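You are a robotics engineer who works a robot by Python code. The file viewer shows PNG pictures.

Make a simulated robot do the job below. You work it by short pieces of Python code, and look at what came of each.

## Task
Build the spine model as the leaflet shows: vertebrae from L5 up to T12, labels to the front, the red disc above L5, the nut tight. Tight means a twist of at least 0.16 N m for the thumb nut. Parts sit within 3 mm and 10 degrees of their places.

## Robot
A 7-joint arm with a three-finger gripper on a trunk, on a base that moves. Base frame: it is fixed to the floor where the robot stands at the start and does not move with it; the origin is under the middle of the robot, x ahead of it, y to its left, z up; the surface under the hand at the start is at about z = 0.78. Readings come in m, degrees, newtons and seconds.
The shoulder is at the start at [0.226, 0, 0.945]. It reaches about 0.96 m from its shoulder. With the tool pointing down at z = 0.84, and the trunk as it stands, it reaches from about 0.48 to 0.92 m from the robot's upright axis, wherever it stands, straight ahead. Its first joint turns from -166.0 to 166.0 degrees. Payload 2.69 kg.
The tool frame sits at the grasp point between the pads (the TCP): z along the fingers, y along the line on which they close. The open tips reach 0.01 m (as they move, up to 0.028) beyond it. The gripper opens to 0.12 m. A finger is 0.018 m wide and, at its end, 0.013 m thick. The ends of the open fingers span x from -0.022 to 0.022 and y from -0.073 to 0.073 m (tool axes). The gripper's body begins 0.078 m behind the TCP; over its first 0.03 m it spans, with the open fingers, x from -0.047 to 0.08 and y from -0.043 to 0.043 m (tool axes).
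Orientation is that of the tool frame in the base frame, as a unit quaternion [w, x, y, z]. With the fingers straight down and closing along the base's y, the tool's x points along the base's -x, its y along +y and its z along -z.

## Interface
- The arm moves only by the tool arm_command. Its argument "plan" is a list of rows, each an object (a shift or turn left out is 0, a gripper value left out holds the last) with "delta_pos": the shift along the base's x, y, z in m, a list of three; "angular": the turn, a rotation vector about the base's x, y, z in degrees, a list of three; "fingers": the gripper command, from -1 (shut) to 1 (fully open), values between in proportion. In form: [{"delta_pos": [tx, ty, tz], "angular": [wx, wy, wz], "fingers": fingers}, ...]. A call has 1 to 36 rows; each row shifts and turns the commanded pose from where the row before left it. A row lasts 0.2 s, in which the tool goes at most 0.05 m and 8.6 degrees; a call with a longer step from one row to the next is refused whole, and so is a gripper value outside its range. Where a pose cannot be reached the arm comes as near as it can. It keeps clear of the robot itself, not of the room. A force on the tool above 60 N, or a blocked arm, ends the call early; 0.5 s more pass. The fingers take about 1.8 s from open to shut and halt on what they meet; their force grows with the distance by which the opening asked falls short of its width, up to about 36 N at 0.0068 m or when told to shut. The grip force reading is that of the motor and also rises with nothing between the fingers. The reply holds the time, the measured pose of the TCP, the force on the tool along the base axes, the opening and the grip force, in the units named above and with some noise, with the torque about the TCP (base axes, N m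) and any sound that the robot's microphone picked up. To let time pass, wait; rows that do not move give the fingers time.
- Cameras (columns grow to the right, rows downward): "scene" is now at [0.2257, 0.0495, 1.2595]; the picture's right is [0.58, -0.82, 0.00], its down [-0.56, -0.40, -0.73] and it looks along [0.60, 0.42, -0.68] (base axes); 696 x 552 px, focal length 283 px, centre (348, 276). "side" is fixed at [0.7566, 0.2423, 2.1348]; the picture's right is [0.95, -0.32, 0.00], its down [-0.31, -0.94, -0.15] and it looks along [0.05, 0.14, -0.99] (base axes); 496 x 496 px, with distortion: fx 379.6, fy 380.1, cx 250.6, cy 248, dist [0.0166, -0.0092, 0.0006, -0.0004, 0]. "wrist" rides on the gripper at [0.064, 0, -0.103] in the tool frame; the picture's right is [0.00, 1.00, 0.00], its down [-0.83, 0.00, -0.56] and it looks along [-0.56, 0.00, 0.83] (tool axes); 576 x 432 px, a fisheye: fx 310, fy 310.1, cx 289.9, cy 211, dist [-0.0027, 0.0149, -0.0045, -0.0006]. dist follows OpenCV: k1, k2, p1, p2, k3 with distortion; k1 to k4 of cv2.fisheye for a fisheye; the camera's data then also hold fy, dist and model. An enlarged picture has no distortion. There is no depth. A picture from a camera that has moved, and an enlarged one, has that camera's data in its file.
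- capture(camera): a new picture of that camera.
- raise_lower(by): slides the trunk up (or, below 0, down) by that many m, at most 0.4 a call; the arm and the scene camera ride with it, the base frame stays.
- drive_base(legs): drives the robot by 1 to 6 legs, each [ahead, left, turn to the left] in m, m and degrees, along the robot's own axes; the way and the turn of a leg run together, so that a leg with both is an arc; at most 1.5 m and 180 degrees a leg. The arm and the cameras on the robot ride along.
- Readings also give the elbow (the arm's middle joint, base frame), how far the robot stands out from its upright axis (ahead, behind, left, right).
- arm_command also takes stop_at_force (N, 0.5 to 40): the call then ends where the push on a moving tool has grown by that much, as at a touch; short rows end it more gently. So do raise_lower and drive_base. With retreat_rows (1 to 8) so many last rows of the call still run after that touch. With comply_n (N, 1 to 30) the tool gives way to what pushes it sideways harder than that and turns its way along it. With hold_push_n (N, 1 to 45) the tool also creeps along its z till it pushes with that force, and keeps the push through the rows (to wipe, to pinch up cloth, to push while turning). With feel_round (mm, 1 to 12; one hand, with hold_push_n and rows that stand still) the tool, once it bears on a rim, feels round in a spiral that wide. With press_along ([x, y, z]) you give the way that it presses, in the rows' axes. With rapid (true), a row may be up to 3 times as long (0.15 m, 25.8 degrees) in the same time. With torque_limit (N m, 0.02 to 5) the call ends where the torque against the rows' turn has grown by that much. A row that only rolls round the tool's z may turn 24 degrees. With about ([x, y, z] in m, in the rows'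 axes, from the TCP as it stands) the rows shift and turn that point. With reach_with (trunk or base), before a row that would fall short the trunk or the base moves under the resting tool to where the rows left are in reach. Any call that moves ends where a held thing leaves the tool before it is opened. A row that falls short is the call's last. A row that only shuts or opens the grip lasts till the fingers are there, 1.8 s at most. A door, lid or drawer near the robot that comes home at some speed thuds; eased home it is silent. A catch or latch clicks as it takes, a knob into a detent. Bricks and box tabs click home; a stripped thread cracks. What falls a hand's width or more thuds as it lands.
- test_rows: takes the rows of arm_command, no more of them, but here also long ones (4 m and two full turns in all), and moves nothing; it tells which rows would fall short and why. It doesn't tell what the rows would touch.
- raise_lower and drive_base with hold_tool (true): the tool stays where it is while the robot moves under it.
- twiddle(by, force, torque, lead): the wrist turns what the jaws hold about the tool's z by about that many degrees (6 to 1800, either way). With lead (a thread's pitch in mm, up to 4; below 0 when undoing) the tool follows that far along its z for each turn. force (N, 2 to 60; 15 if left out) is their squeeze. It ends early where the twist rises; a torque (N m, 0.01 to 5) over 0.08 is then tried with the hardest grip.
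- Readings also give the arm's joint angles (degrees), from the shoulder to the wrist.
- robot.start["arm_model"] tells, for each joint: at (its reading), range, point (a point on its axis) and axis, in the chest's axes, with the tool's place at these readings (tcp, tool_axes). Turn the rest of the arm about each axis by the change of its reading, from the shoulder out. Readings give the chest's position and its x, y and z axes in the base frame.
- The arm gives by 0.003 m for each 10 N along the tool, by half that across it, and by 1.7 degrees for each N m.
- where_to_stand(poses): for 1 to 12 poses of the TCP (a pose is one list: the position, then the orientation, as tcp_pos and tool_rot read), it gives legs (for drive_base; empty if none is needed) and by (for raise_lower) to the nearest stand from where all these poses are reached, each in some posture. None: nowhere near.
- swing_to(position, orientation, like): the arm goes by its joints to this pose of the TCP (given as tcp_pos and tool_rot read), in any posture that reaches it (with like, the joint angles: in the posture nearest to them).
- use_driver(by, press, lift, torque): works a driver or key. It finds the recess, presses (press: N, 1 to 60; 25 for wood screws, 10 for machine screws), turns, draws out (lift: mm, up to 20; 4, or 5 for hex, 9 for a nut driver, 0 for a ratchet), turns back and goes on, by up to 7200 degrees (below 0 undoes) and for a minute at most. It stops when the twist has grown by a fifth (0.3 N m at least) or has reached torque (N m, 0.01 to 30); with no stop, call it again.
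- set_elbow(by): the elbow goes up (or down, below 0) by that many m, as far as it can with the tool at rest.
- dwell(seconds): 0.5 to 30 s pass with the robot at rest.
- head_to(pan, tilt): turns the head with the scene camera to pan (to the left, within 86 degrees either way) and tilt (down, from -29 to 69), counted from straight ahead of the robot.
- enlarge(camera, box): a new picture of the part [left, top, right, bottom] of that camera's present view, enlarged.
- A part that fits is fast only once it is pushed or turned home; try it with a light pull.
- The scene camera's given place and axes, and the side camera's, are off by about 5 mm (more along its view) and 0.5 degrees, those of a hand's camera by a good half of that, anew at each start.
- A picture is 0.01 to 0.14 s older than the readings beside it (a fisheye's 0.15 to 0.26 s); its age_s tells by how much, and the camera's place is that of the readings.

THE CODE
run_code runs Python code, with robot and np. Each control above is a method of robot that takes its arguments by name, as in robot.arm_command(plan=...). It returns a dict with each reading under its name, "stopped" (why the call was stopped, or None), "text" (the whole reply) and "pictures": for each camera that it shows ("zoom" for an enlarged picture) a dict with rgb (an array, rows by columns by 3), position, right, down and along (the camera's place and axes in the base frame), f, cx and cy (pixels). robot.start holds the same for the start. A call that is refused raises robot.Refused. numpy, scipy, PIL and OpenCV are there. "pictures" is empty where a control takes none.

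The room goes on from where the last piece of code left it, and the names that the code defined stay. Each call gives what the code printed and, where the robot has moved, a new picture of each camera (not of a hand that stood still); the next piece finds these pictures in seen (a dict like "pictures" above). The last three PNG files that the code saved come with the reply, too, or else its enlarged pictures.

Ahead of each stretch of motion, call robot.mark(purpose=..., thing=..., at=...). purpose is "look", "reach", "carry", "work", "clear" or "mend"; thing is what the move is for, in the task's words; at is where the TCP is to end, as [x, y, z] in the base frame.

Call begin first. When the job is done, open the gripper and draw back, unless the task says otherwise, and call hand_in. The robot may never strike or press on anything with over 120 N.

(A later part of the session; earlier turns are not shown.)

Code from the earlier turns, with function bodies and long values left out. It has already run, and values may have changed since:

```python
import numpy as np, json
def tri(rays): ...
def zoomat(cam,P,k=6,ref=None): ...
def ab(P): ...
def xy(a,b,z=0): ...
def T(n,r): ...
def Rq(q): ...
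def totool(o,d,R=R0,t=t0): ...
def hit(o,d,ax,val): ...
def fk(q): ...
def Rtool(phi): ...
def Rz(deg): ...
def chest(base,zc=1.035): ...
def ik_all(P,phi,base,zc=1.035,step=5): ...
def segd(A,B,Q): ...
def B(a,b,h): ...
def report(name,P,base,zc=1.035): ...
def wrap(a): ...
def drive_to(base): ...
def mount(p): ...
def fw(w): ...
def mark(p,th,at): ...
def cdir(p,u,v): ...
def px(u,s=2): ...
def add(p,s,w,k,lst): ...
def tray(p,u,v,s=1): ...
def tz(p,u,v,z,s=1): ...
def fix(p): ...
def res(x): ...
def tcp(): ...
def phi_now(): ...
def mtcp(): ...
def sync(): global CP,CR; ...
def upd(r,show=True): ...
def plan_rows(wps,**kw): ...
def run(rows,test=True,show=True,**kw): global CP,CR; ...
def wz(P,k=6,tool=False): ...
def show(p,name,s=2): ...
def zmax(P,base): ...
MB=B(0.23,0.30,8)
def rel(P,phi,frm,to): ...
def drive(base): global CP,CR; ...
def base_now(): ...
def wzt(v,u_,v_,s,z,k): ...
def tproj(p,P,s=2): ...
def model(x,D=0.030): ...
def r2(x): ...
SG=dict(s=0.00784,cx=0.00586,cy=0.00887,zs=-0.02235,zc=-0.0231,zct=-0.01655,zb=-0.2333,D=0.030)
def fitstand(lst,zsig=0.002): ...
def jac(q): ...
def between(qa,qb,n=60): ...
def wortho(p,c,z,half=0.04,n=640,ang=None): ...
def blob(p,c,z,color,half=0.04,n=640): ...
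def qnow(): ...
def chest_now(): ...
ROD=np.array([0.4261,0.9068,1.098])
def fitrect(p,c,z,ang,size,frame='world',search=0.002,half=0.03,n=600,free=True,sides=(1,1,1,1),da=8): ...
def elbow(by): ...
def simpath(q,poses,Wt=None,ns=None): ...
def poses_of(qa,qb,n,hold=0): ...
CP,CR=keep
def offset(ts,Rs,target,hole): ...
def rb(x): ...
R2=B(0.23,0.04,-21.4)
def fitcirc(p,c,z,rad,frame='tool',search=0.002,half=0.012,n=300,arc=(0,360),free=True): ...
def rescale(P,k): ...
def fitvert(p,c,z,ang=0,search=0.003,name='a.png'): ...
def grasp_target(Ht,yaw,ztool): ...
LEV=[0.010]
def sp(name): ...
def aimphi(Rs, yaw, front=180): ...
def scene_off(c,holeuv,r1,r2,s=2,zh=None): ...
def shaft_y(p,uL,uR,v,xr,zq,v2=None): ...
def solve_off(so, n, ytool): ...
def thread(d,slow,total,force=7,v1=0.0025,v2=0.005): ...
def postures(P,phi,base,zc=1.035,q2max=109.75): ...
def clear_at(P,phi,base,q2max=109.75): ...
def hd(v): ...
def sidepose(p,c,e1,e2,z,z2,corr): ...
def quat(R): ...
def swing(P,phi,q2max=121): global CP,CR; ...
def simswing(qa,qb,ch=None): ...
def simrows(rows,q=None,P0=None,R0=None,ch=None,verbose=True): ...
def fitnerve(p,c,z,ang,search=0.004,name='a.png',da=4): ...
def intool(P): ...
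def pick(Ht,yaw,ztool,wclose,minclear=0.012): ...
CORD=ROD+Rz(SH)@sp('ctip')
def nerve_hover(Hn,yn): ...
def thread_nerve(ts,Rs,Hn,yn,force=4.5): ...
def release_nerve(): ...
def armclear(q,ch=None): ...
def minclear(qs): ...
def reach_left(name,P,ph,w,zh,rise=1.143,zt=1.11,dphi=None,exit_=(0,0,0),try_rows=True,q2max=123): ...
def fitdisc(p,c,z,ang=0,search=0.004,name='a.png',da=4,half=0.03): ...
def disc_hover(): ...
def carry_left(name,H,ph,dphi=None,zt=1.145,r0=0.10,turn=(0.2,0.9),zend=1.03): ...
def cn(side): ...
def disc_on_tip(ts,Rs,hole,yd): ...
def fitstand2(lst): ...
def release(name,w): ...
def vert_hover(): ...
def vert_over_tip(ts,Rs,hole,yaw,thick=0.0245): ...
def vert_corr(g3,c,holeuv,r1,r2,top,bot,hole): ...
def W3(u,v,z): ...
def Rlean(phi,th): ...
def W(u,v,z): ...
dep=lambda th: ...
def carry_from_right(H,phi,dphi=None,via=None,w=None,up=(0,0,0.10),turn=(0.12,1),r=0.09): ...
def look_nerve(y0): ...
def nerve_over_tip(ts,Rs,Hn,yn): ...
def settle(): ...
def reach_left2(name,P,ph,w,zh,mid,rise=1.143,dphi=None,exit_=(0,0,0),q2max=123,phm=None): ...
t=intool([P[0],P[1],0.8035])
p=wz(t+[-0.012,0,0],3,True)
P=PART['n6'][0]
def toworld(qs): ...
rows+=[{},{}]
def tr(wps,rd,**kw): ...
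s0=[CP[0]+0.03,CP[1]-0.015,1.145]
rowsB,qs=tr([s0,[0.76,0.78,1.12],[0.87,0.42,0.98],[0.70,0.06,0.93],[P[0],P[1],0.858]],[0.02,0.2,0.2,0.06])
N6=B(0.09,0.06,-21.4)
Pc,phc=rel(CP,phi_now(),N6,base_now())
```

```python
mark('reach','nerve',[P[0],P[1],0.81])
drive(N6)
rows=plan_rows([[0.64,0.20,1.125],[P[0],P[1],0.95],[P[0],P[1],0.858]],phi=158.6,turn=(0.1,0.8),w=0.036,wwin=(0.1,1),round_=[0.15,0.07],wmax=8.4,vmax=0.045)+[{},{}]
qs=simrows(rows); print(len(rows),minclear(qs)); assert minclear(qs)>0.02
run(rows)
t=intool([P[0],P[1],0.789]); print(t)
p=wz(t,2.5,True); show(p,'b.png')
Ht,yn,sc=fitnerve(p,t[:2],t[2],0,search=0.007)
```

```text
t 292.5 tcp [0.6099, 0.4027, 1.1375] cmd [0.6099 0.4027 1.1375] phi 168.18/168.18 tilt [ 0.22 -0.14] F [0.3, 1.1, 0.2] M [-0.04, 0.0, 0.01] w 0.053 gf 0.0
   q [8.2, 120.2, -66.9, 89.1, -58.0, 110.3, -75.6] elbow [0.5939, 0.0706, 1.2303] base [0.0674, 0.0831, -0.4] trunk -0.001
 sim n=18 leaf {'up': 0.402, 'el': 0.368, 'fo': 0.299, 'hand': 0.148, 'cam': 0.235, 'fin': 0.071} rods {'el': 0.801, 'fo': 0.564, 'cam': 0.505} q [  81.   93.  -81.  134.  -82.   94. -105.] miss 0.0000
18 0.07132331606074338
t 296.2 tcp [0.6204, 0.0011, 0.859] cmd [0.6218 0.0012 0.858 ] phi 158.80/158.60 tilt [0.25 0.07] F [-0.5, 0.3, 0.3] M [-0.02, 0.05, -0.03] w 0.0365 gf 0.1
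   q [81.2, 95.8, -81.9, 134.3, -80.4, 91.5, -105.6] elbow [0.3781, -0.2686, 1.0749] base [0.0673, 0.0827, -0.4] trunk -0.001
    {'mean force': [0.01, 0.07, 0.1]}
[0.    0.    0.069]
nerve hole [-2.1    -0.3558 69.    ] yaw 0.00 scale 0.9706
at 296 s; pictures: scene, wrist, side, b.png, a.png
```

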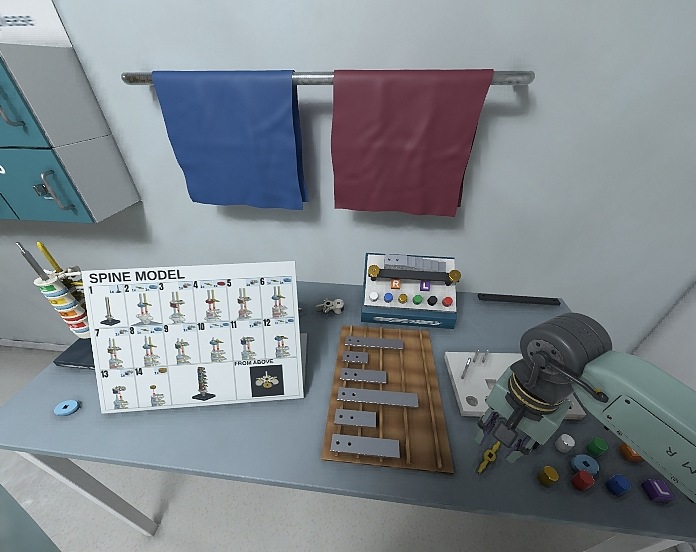

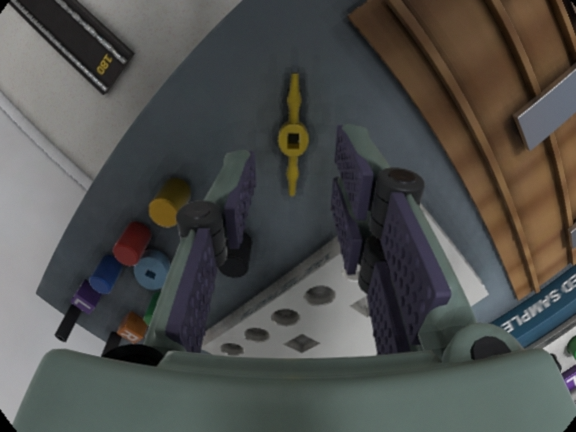

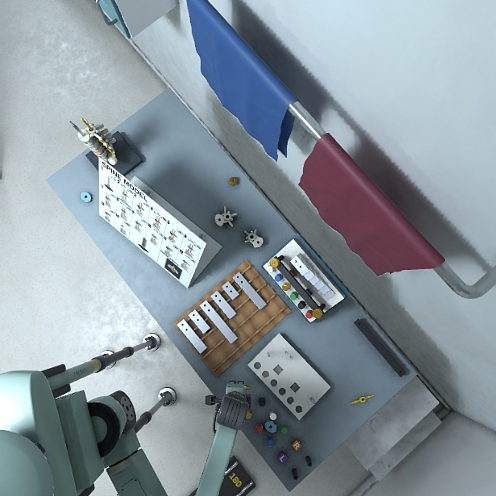

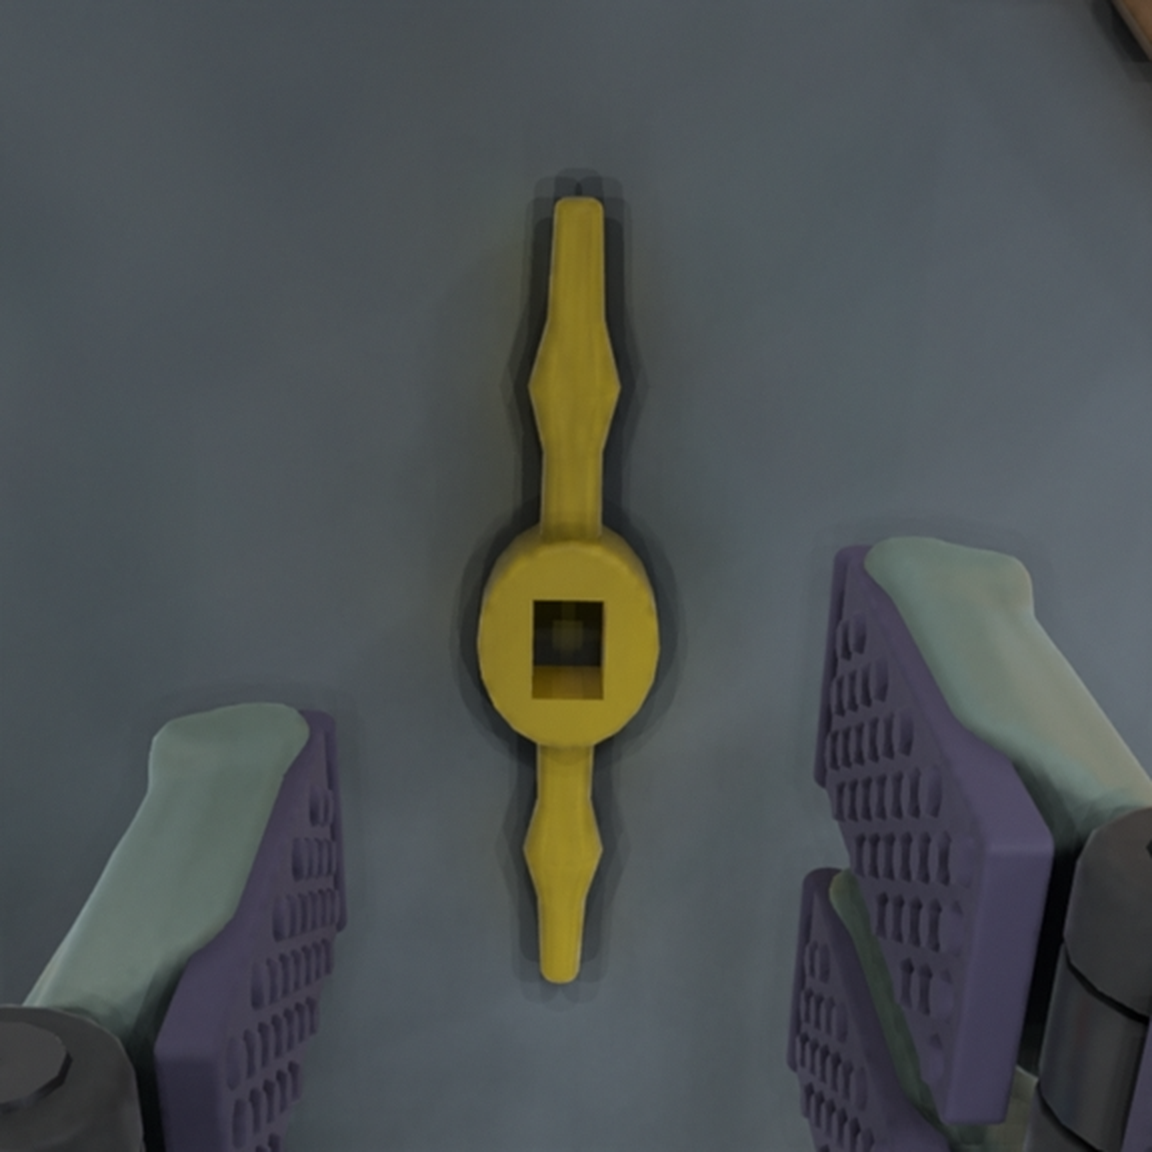

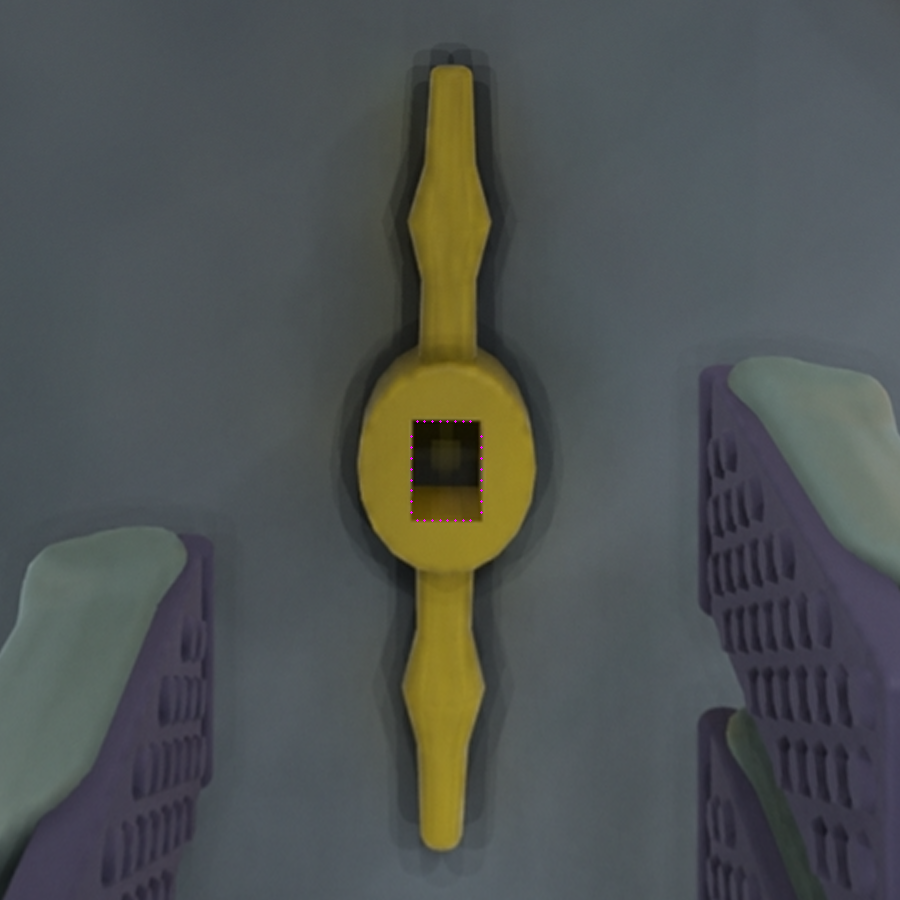

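```python
zE=zoomat('scene',[0.686,-0.1525,0.79],5); show(zE,'a.png',1.5)
wE=wz([0.686,-0.1525,0.79],3); show(wE,'c.png',1.5)
r=pick(Ht,0.75,0.0205,0.0135)
p=wz([0,0,0.022],2,True); Hn,yn,sc=fitnerve(p,[-0.0005,0],0.0205,0,search=0.002,da=8,name='b.png')
```

```text
sim n=9 leaf {'up': 0.421, 'el': 0.661, 'fo': 0.394, 'hand': 0.339, 'cam': 0.352, 'fin': 0.328} rods {'el': 1.12, 'fo': 0.882, 'cam': 0.864} q [  81.   94.  -90.  135.  -87.   87. -105.] miss 0.0000
t 298.5 tcp [0.6227, -0.0018, 0.8111] cmd [0.6227 0.0005 0.8095] phi 157.85/157.85 tilt [0.13 0.09] F [0.7, -0.5, 0.0] M [-0.03, 0.05, 0.0] w 0.0172 gf 17.5
   q [81.1, 92.8, -89.5, 134.7, -87.6, 88.3, -104.6] elbow [0.381, -0.2662, 1.0535] base [0.0673, 0.0827, -0.4] trunk -0.001
    {'mean force': [-0.03, -0.04, 0.08]}
nerve hole [ 0.6062  0.0982 20.5   ] yaw -1.33 scale 0.9389
at 299 s; pictures: scene, wrist, side, a.png, c.png, b.png
```

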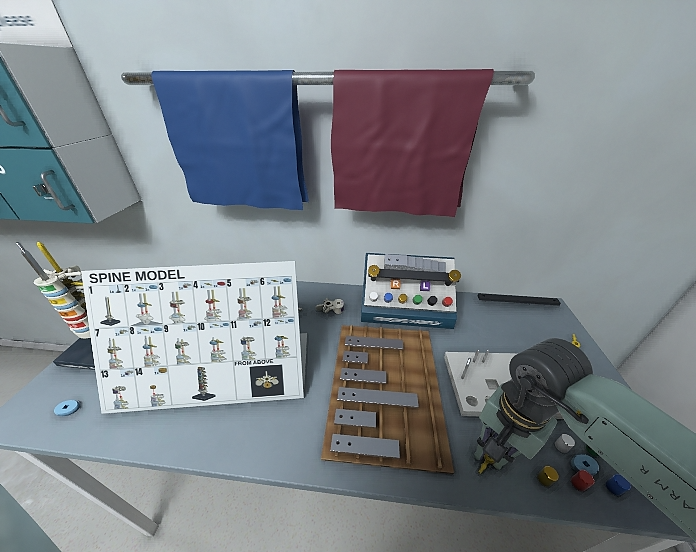

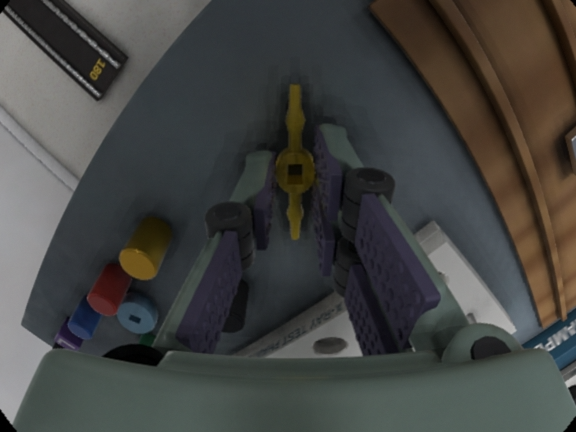

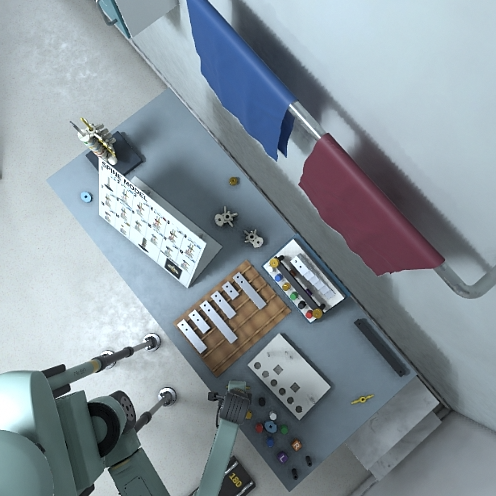

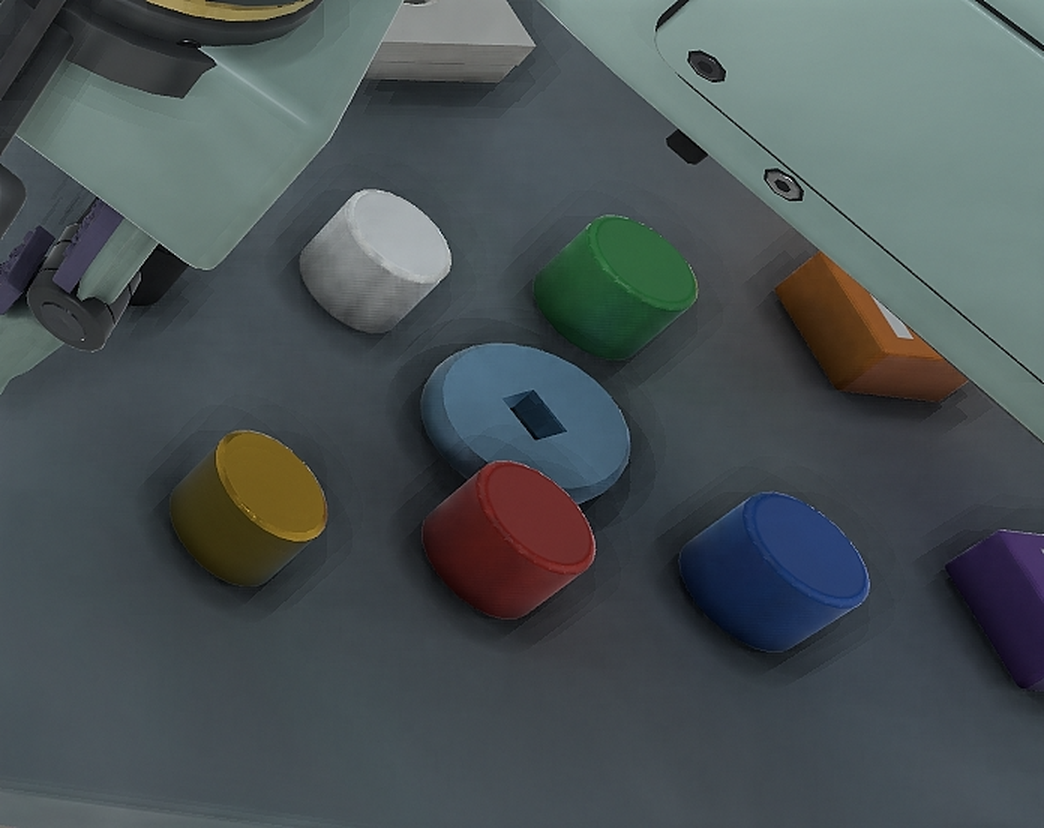

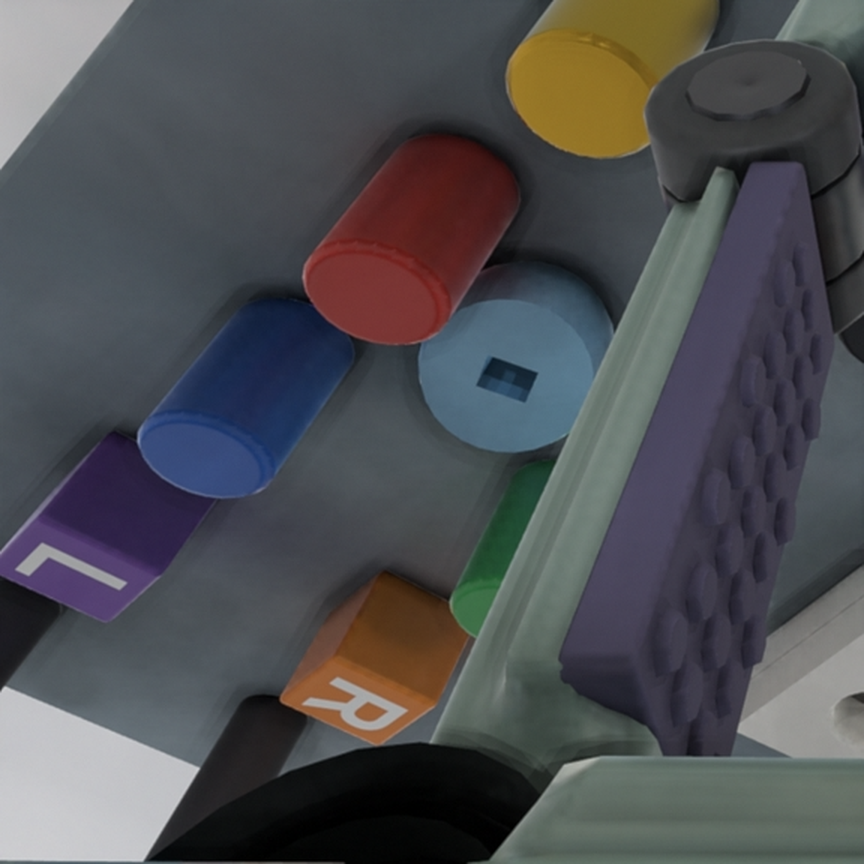

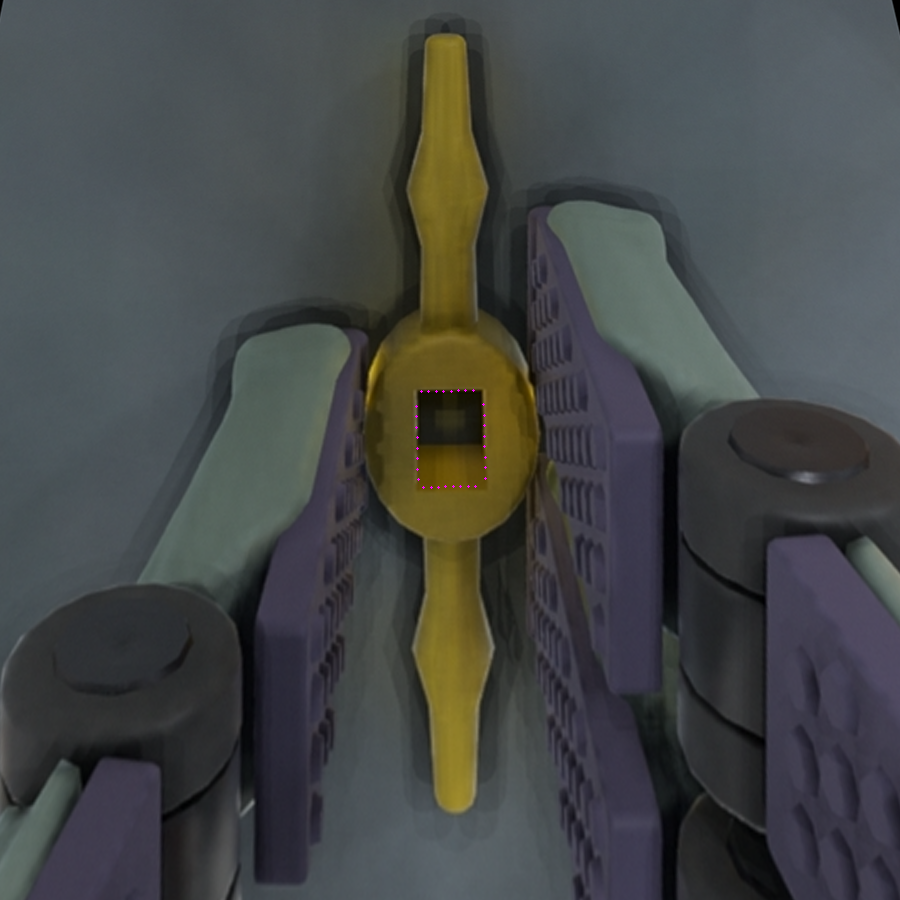

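```python
Hn=np.array([0.0,0.0001,0.0205]); H,ph=nerve_hover(Hn,2.0); H[2]=1.141
mark('carry','nerve',[CORD[0],CORD[1],1.092])
carry_from_right(H,ph,via=[0.64,0.19,1.135],up=(0,0,0.12),r=0.12)
settle()
b2,Hn,yn,sc=look_nerve(2.0)
```

```text
sim n=18 leaf {'up': 0.411, 'el': 0.382, 'fo': 0.302, 'hand': 0.144, 'cam': 0.195, 'fin': 0.061} rods {'el': 0.812, 'fo': 0.58, 'cam': 0.495} q [ 10. 123. -71.  85. -56. 109.   3.] miss 0.0000
t 302.5 tcp [0.6375, 0.3925, 1.1403] cmd [0.6395 0.3928 1.141 ] phi 83.19/83.23 tilt [-0.24  0.1 ] F [-0.2, -0.6, -0.6] M [0.02, -0.02, -0.04] w 0.0172 gf 16.3
   q [9.5, 120.7, -68.8, 85.4, -58.6, 110.5, 4.0] elbow [0.5936, 0.0635, 1.2311] base [0.0672, 0.0827, -0.4] trunk -0.001
t 305.5 tcp [0.4734, 0.9115, 1.1418] cmd [0.4734 0.9115 1.1418] phi 111.44/111.44 tilt [ 0.03 -0.16] F [0.1, 0.0, 0.4] M [-0.01, 0.0, 0.02] w 0.0172 gf 16.6
   q [9.2, 120.9, -69.0, 85.2, -58.7, 110.7, 3.9] elbow [0.5868, 0.598, 1.2355] base [0.1142, 0.3676, 27.8] trunk -0.001
nerve hole [ 0.5193  0.0068 20.5   ] yaw 0.89 scale 1.0001
at 306 s; pictures: scene, wrist, side, b.png, a.png
```

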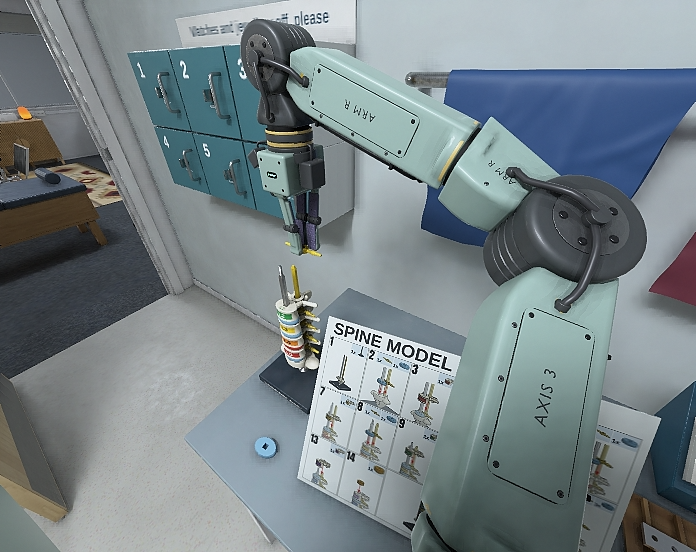

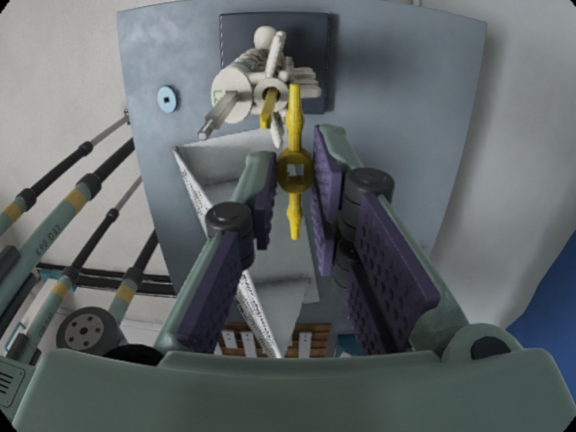

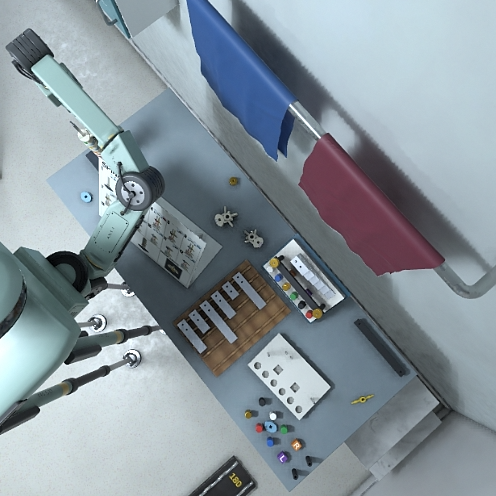

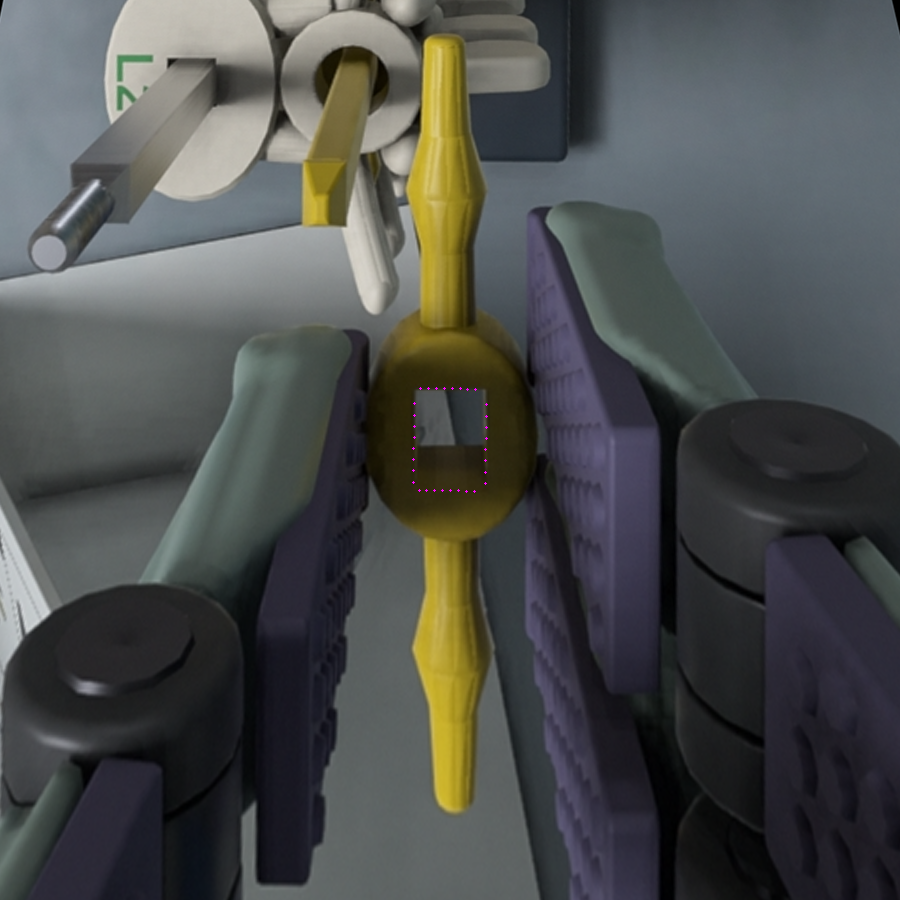

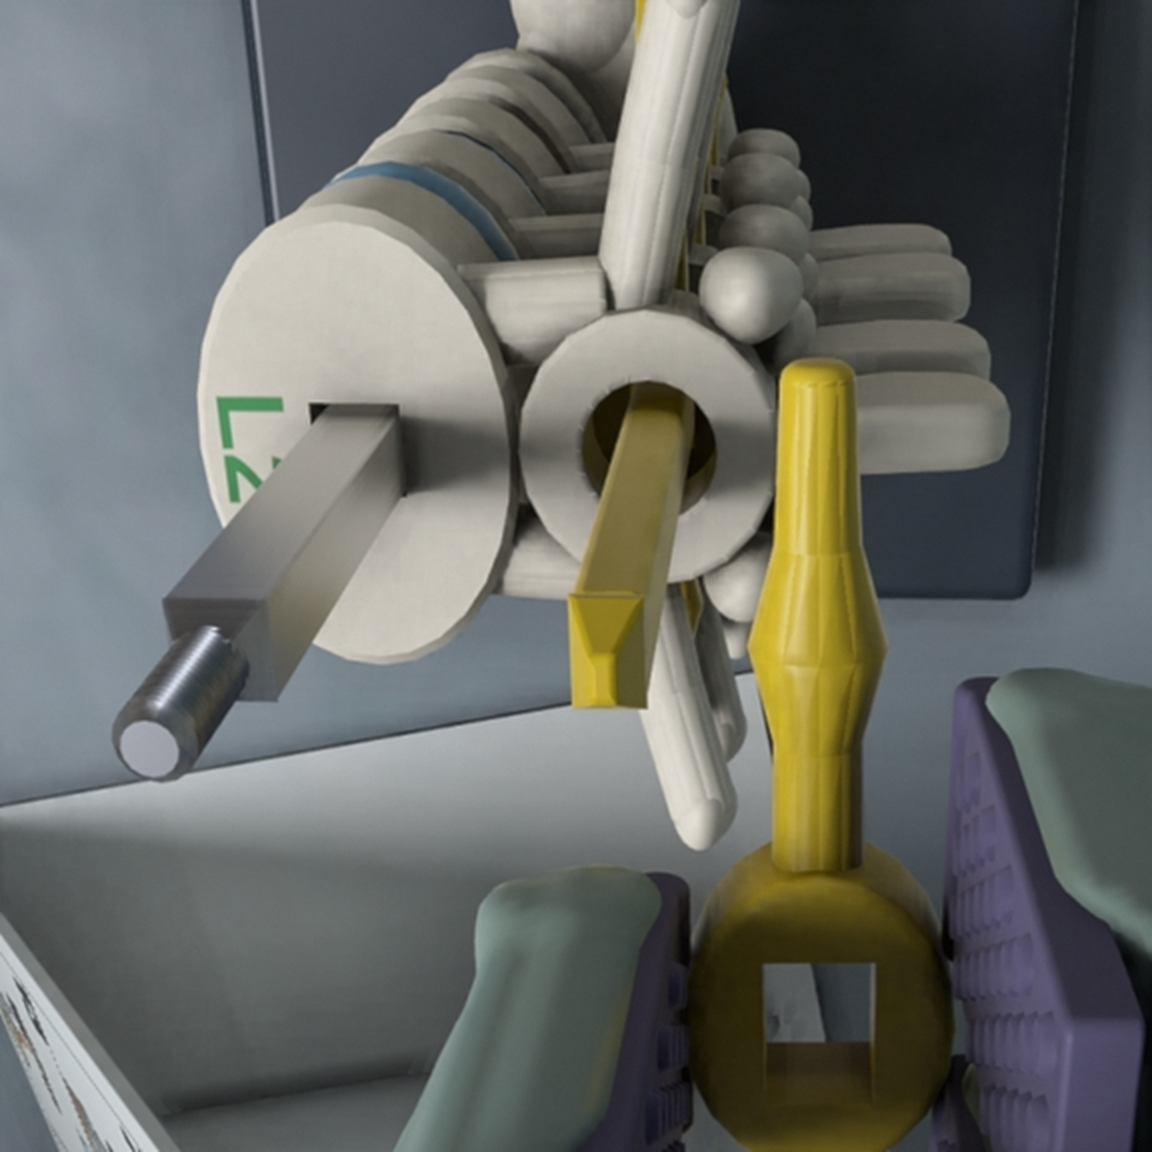

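```python
yn=-0.6; Hn=rescale(np.array([0.00055,0.00006,0.0205]),1.008); print(Hn*1000)
ts,Rs=fitstand([(b2,'rsFL',163,600),(b2,'rsBL',268,600),(b2,'rsBR',277,701),(b2,'tip',148,749),(b2,'csFL',568,596),(b2,'csBL',643,596),(b2,'csFR',573,708),(b2,'csBR',647,708),(b2,'ctip',602,678),(b2,'rtFL',328,406),(b2,'rtBL',397,406)],zsig=0.0015)
dW=offset(ts,Rs,'ctip',Hn); ph=aimphi(Rs,yn,90); P0=CP+dW; P0=P0+CR@Hn-Rtool(ph)@Hn; print(dW*1000,ph,P0)
assert np.linalg.norm(P0[:2]-CORD[:2])<0.005
rows=plan_rows([P0+[0,0,0.031],P0+[0,0,0.0102]],phi=ph,vmax=0.007,round_=0.008,wmax=2.5,turn=(0,0.6))
run(rows,test=False,stop_at_force=4)
b3=wz([0.0,-0.012,0.028],3.5,True); show(b3,'a.png')
```

```text
[ 0.0491  0.0783 21.4856]
stand in tool [ 10.9658 -47.0909  43.1035] expected [ 12.9175 -45.7441  43.8   ] rot deg [-0.8025  1.1184  0.1199] res 1.31 sd [0.1431 0.0867 0.3786]
[-19.5549   3.2162 -37.9674] 110.23153532417429 [0.4538 0.9147 1.1038]
t 308.3 tcp [0.4547, 0.9143, 1.113] cmd [0.4538 0.9147 1.114 ] phi 110.52/110.23 tilt [ 0.12 -0.22] F [0.4, -0.2, -0.2] M [0.01, -0.01, -0.02] w 0.0172 gf 16.9
   q [8.8, 119.7, -70.3, 89.9, -58.8, 107.3, 8.5] elbow [0.593, 0.6056, 1.2258] base [0.1142, 0.3678, 27.8] trunk -0.001
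at 308 s; pictures: scene, wrist, side, a.png
```

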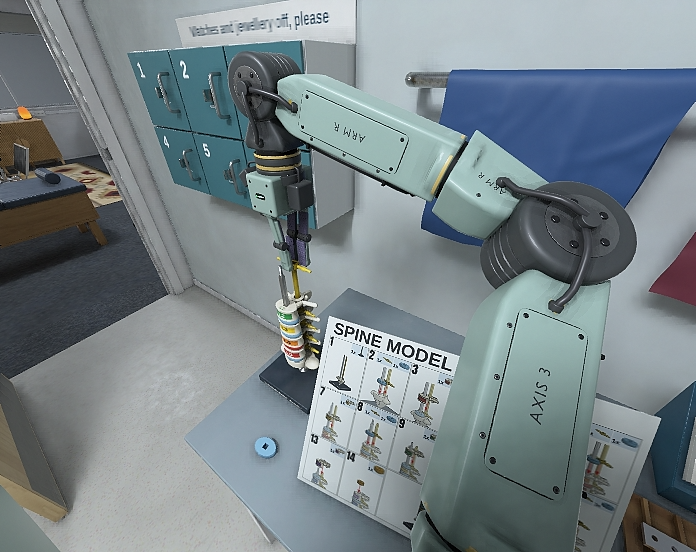

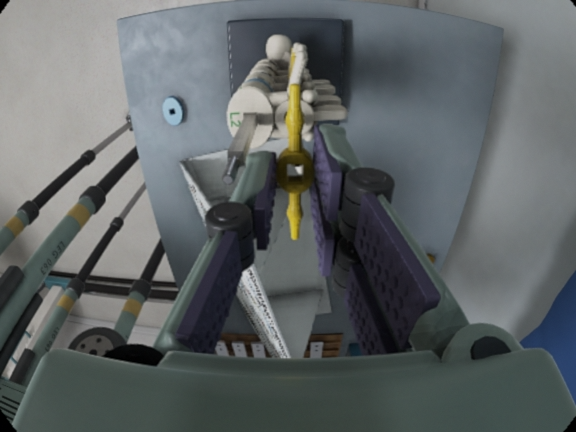

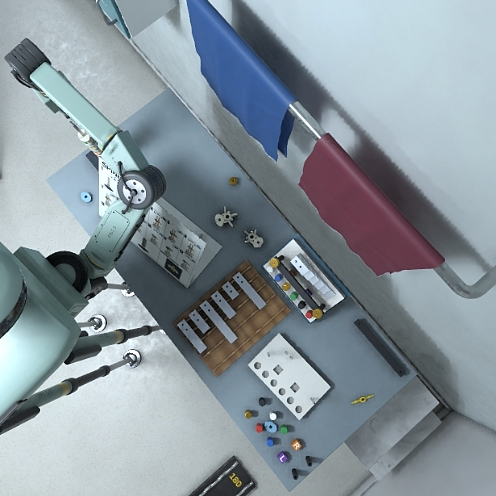

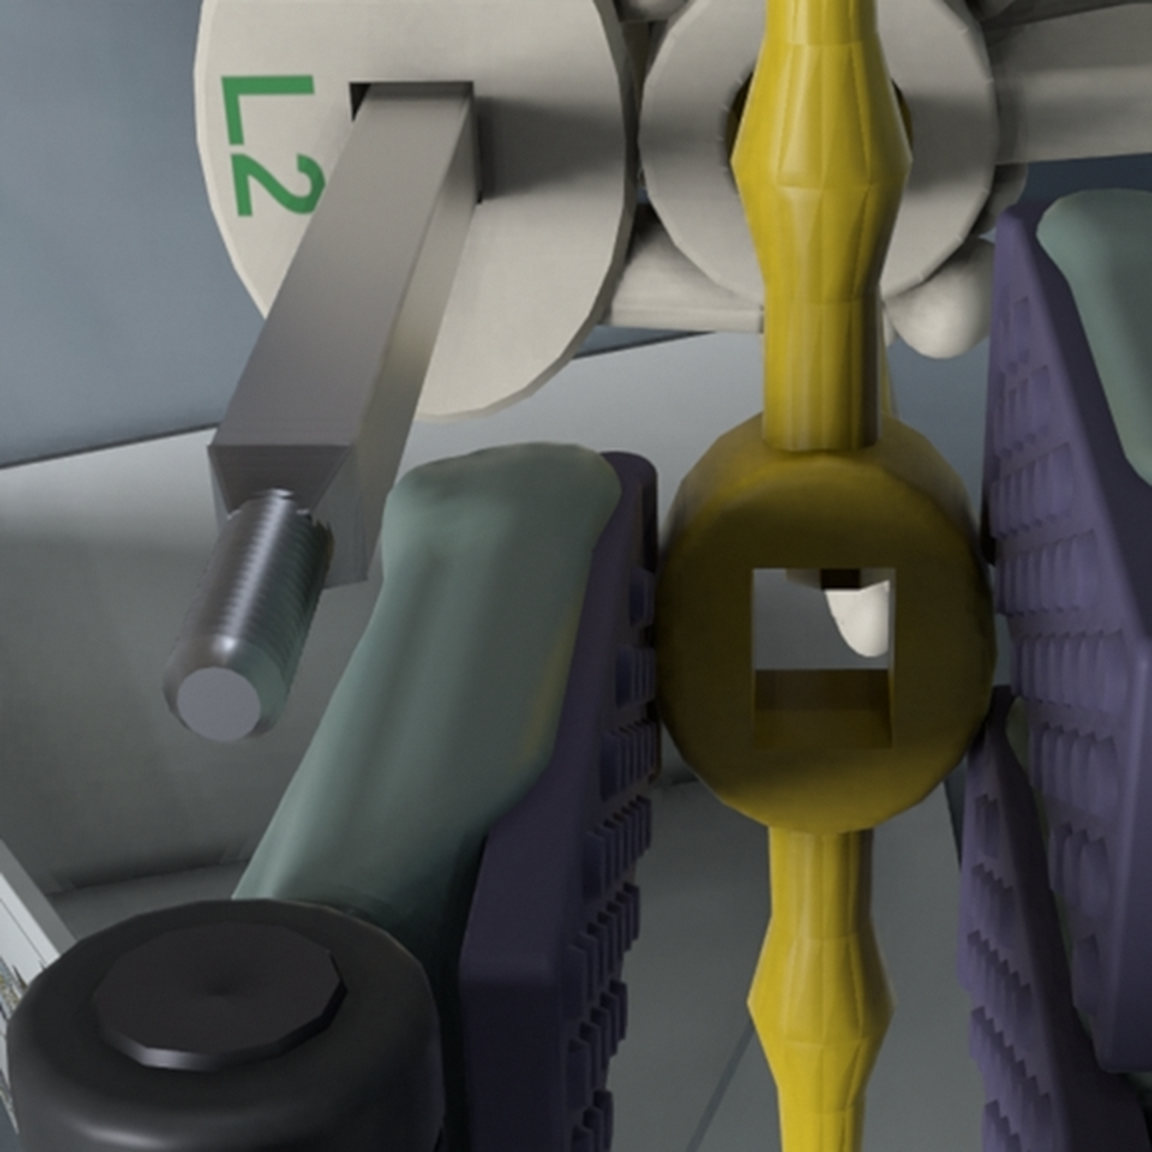

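```python
ts,Rs=fitstand([(b3,'rsFL',209,446),(b3,'rsBL',353,446),(b3,'rsBR',367,579),(b3,'tip',218,704),(b3,'ctipR',841,589),(b3,'rtFL',371,84),(b3,'rtBL',470,84)],zsig=0.0015)
d=offset(ts,Rs,'ctip',Hn); print(d*1000, CR.T@d*1000, aimphi(Rs,yn,90))
assert np.linalg.norm(d[:2])<0.003
r=thread(d[:2],0.0225,0.0225,force=6,v1=0.0021)
b4=wz([0.0,-0.012,0.028],3,True); show(b4,'a.png')
```

```text
stand in tool [  0.2638 -29.4427  15.3731] expected [  2.1652 -28.7698  16.0326] rot deg [-0.5039  1.297  -0.1559] res 1.64 sd [0.1901 0.0759 0.3622]
[  0.6528   1.1178 -10.4398] [ 0.8231  0.9991 10.4398] 110.5093209725464
 sim n=12 leaf {'up': 0.084, 'el': 0.094, 'fo': 0.147, 'hand': 0.117, 'cam': 0.22, 'fin': 0.064} rods {'el': 0.289, 'fo': 0.18, 'cam': 0.105} q [  9. 117. -70.  93. -61. 107.  10.] miss 0.0000
t 311.0 tcp [0.4538, 0.9163, 1.0932] cmd [0.4545 0.9158 1.0915] phi 110.52/110.23 tilt [ 0.03 -0.16] F [-0.5, -0.6, 0.1] M [0.01, 0.02, 0.0] w 0.0172 gf 16.9
   q [9.3, 118.3, -71.5, 92.2, -59.9, 105.4, 9.1] elbow [0.5957, 0.6021, 1.2153] base [0.1142, 0.3678, 27.8] trunk -0.001
at 311 s; pictures: scene, wrist, side, a.png
```

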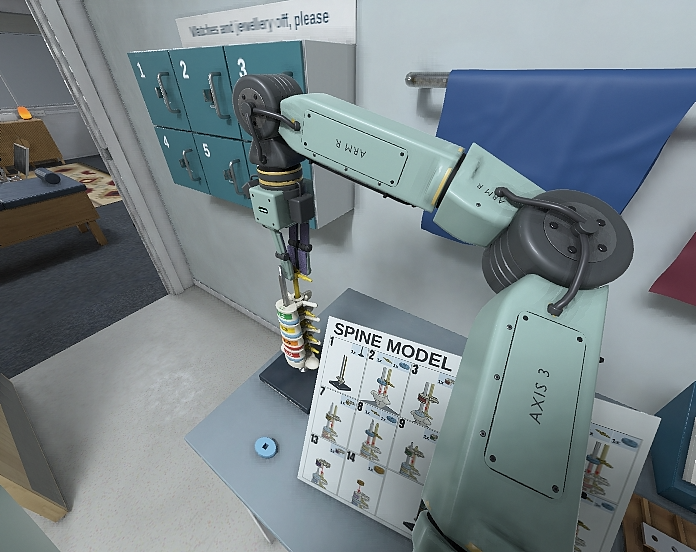

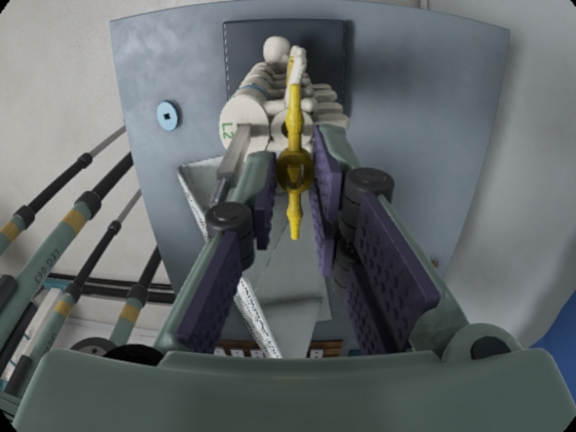

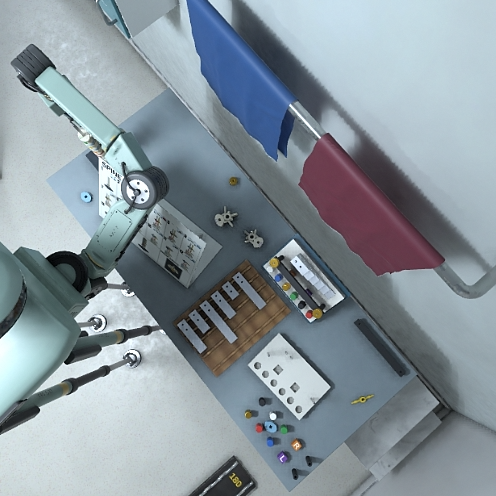

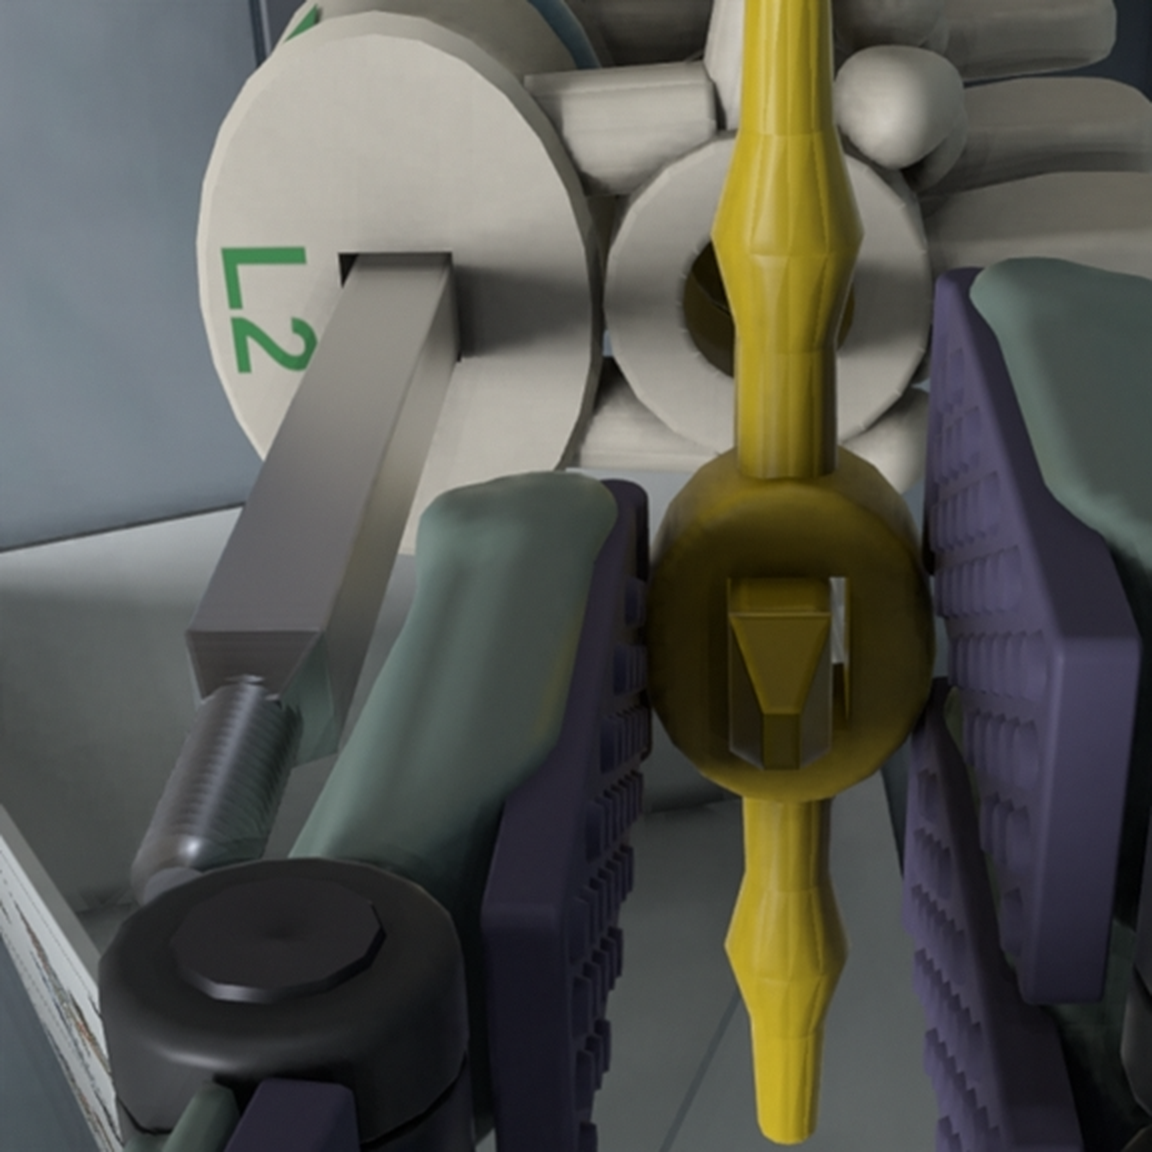

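```python
mark('clear','nerve',CP+[0,0,0.05])
r=run([{'fingers':fw(0.021)},{},{}],test=False)
c=zoomat('scene',[ROD[0]+0.01,ROD[1],1.0],6); show(c,'a.png',2)
keep=LEV[0]
for top in (0.998,1.002,1.005,1.008,1.0115):
    LEV[0]=top-(ROD[2]+SG['zb']); print(top,end=' ')
    fitstand([(b4,'rsFL',188,631),(b4,'rsBL',326,630),(b4,'rsBR',337,753),(b4,'csFL',728,613),(b4,'csBL',830,613),(b4,'ctip',781,741),(b4,'rtFL',357,254),(b4,'rtBL',450,254)],zsig=0.002)
LEV[0]=keep
```

```text
t 311.9 tcp [0.454, 0.9162, 1.0931] cmd [0.4545 0.9158 1.0915] phi 110.52/110.23 tilt [ 0.03 -0.16] F [1.2, -0.4, -0.3] M [0.0, 0.03, 0.03] w 0.0212 gf 0.0
   q [9.3, 118.2, -71.5, 92.2, -59.9, 105.4, 9.1] elbow [0.5957, 0.6021, 1.2153] base [0.1142, 0.3678, 27.8] trunk -0.001
    {'mean force': [0.49, 0.57, 0.34]}
0.998 stand in tool [ -0.556  -30.4893  -3.8092] expected [  1.3421 -29.7689  -6.4674] rot deg [ 1.0289 -1.6627  0.8959] res 1.48 sd [0.1704 0.0577 0.2812]
1.002 stand in tool [ -0.8531 -30.6309  -3.8202] expected [  1.3421 -29.7689  -6.4674] rot deg [ 0.6364 -0.8131  0.7105] res 1.10 sd [0.1711 0.058  0.2811]
1.005 stand in tool [ -1.0909 -30.7454  -3.8336] expected [  1.3421 -29.7689  -6.4674] rot deg [ 0.3107 -0.1161  0.5542] res 0.93 sd [0.1716 0.0583 0.281 ]
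1.008 stand in tool [ -1.3422 -30.8678  -3.853 ] expected [  1.3421 -29.7689  -6.4674] rot deg [-0.0461  0.6388  0.3805] res 0.98 sd [0.1722 0.0585 0.2809]
1.0115 stand in tool [ -1.6532 -31.0214  -3.8854] expected [  1.3421 -29.7689  -6.4674] rot deg [-0.5077  1.6021  0.1519] res 1.34 sd [0.1729 0.0588 0.2807]
at 312 s; pictures: scene, wrist, side, a.png
```

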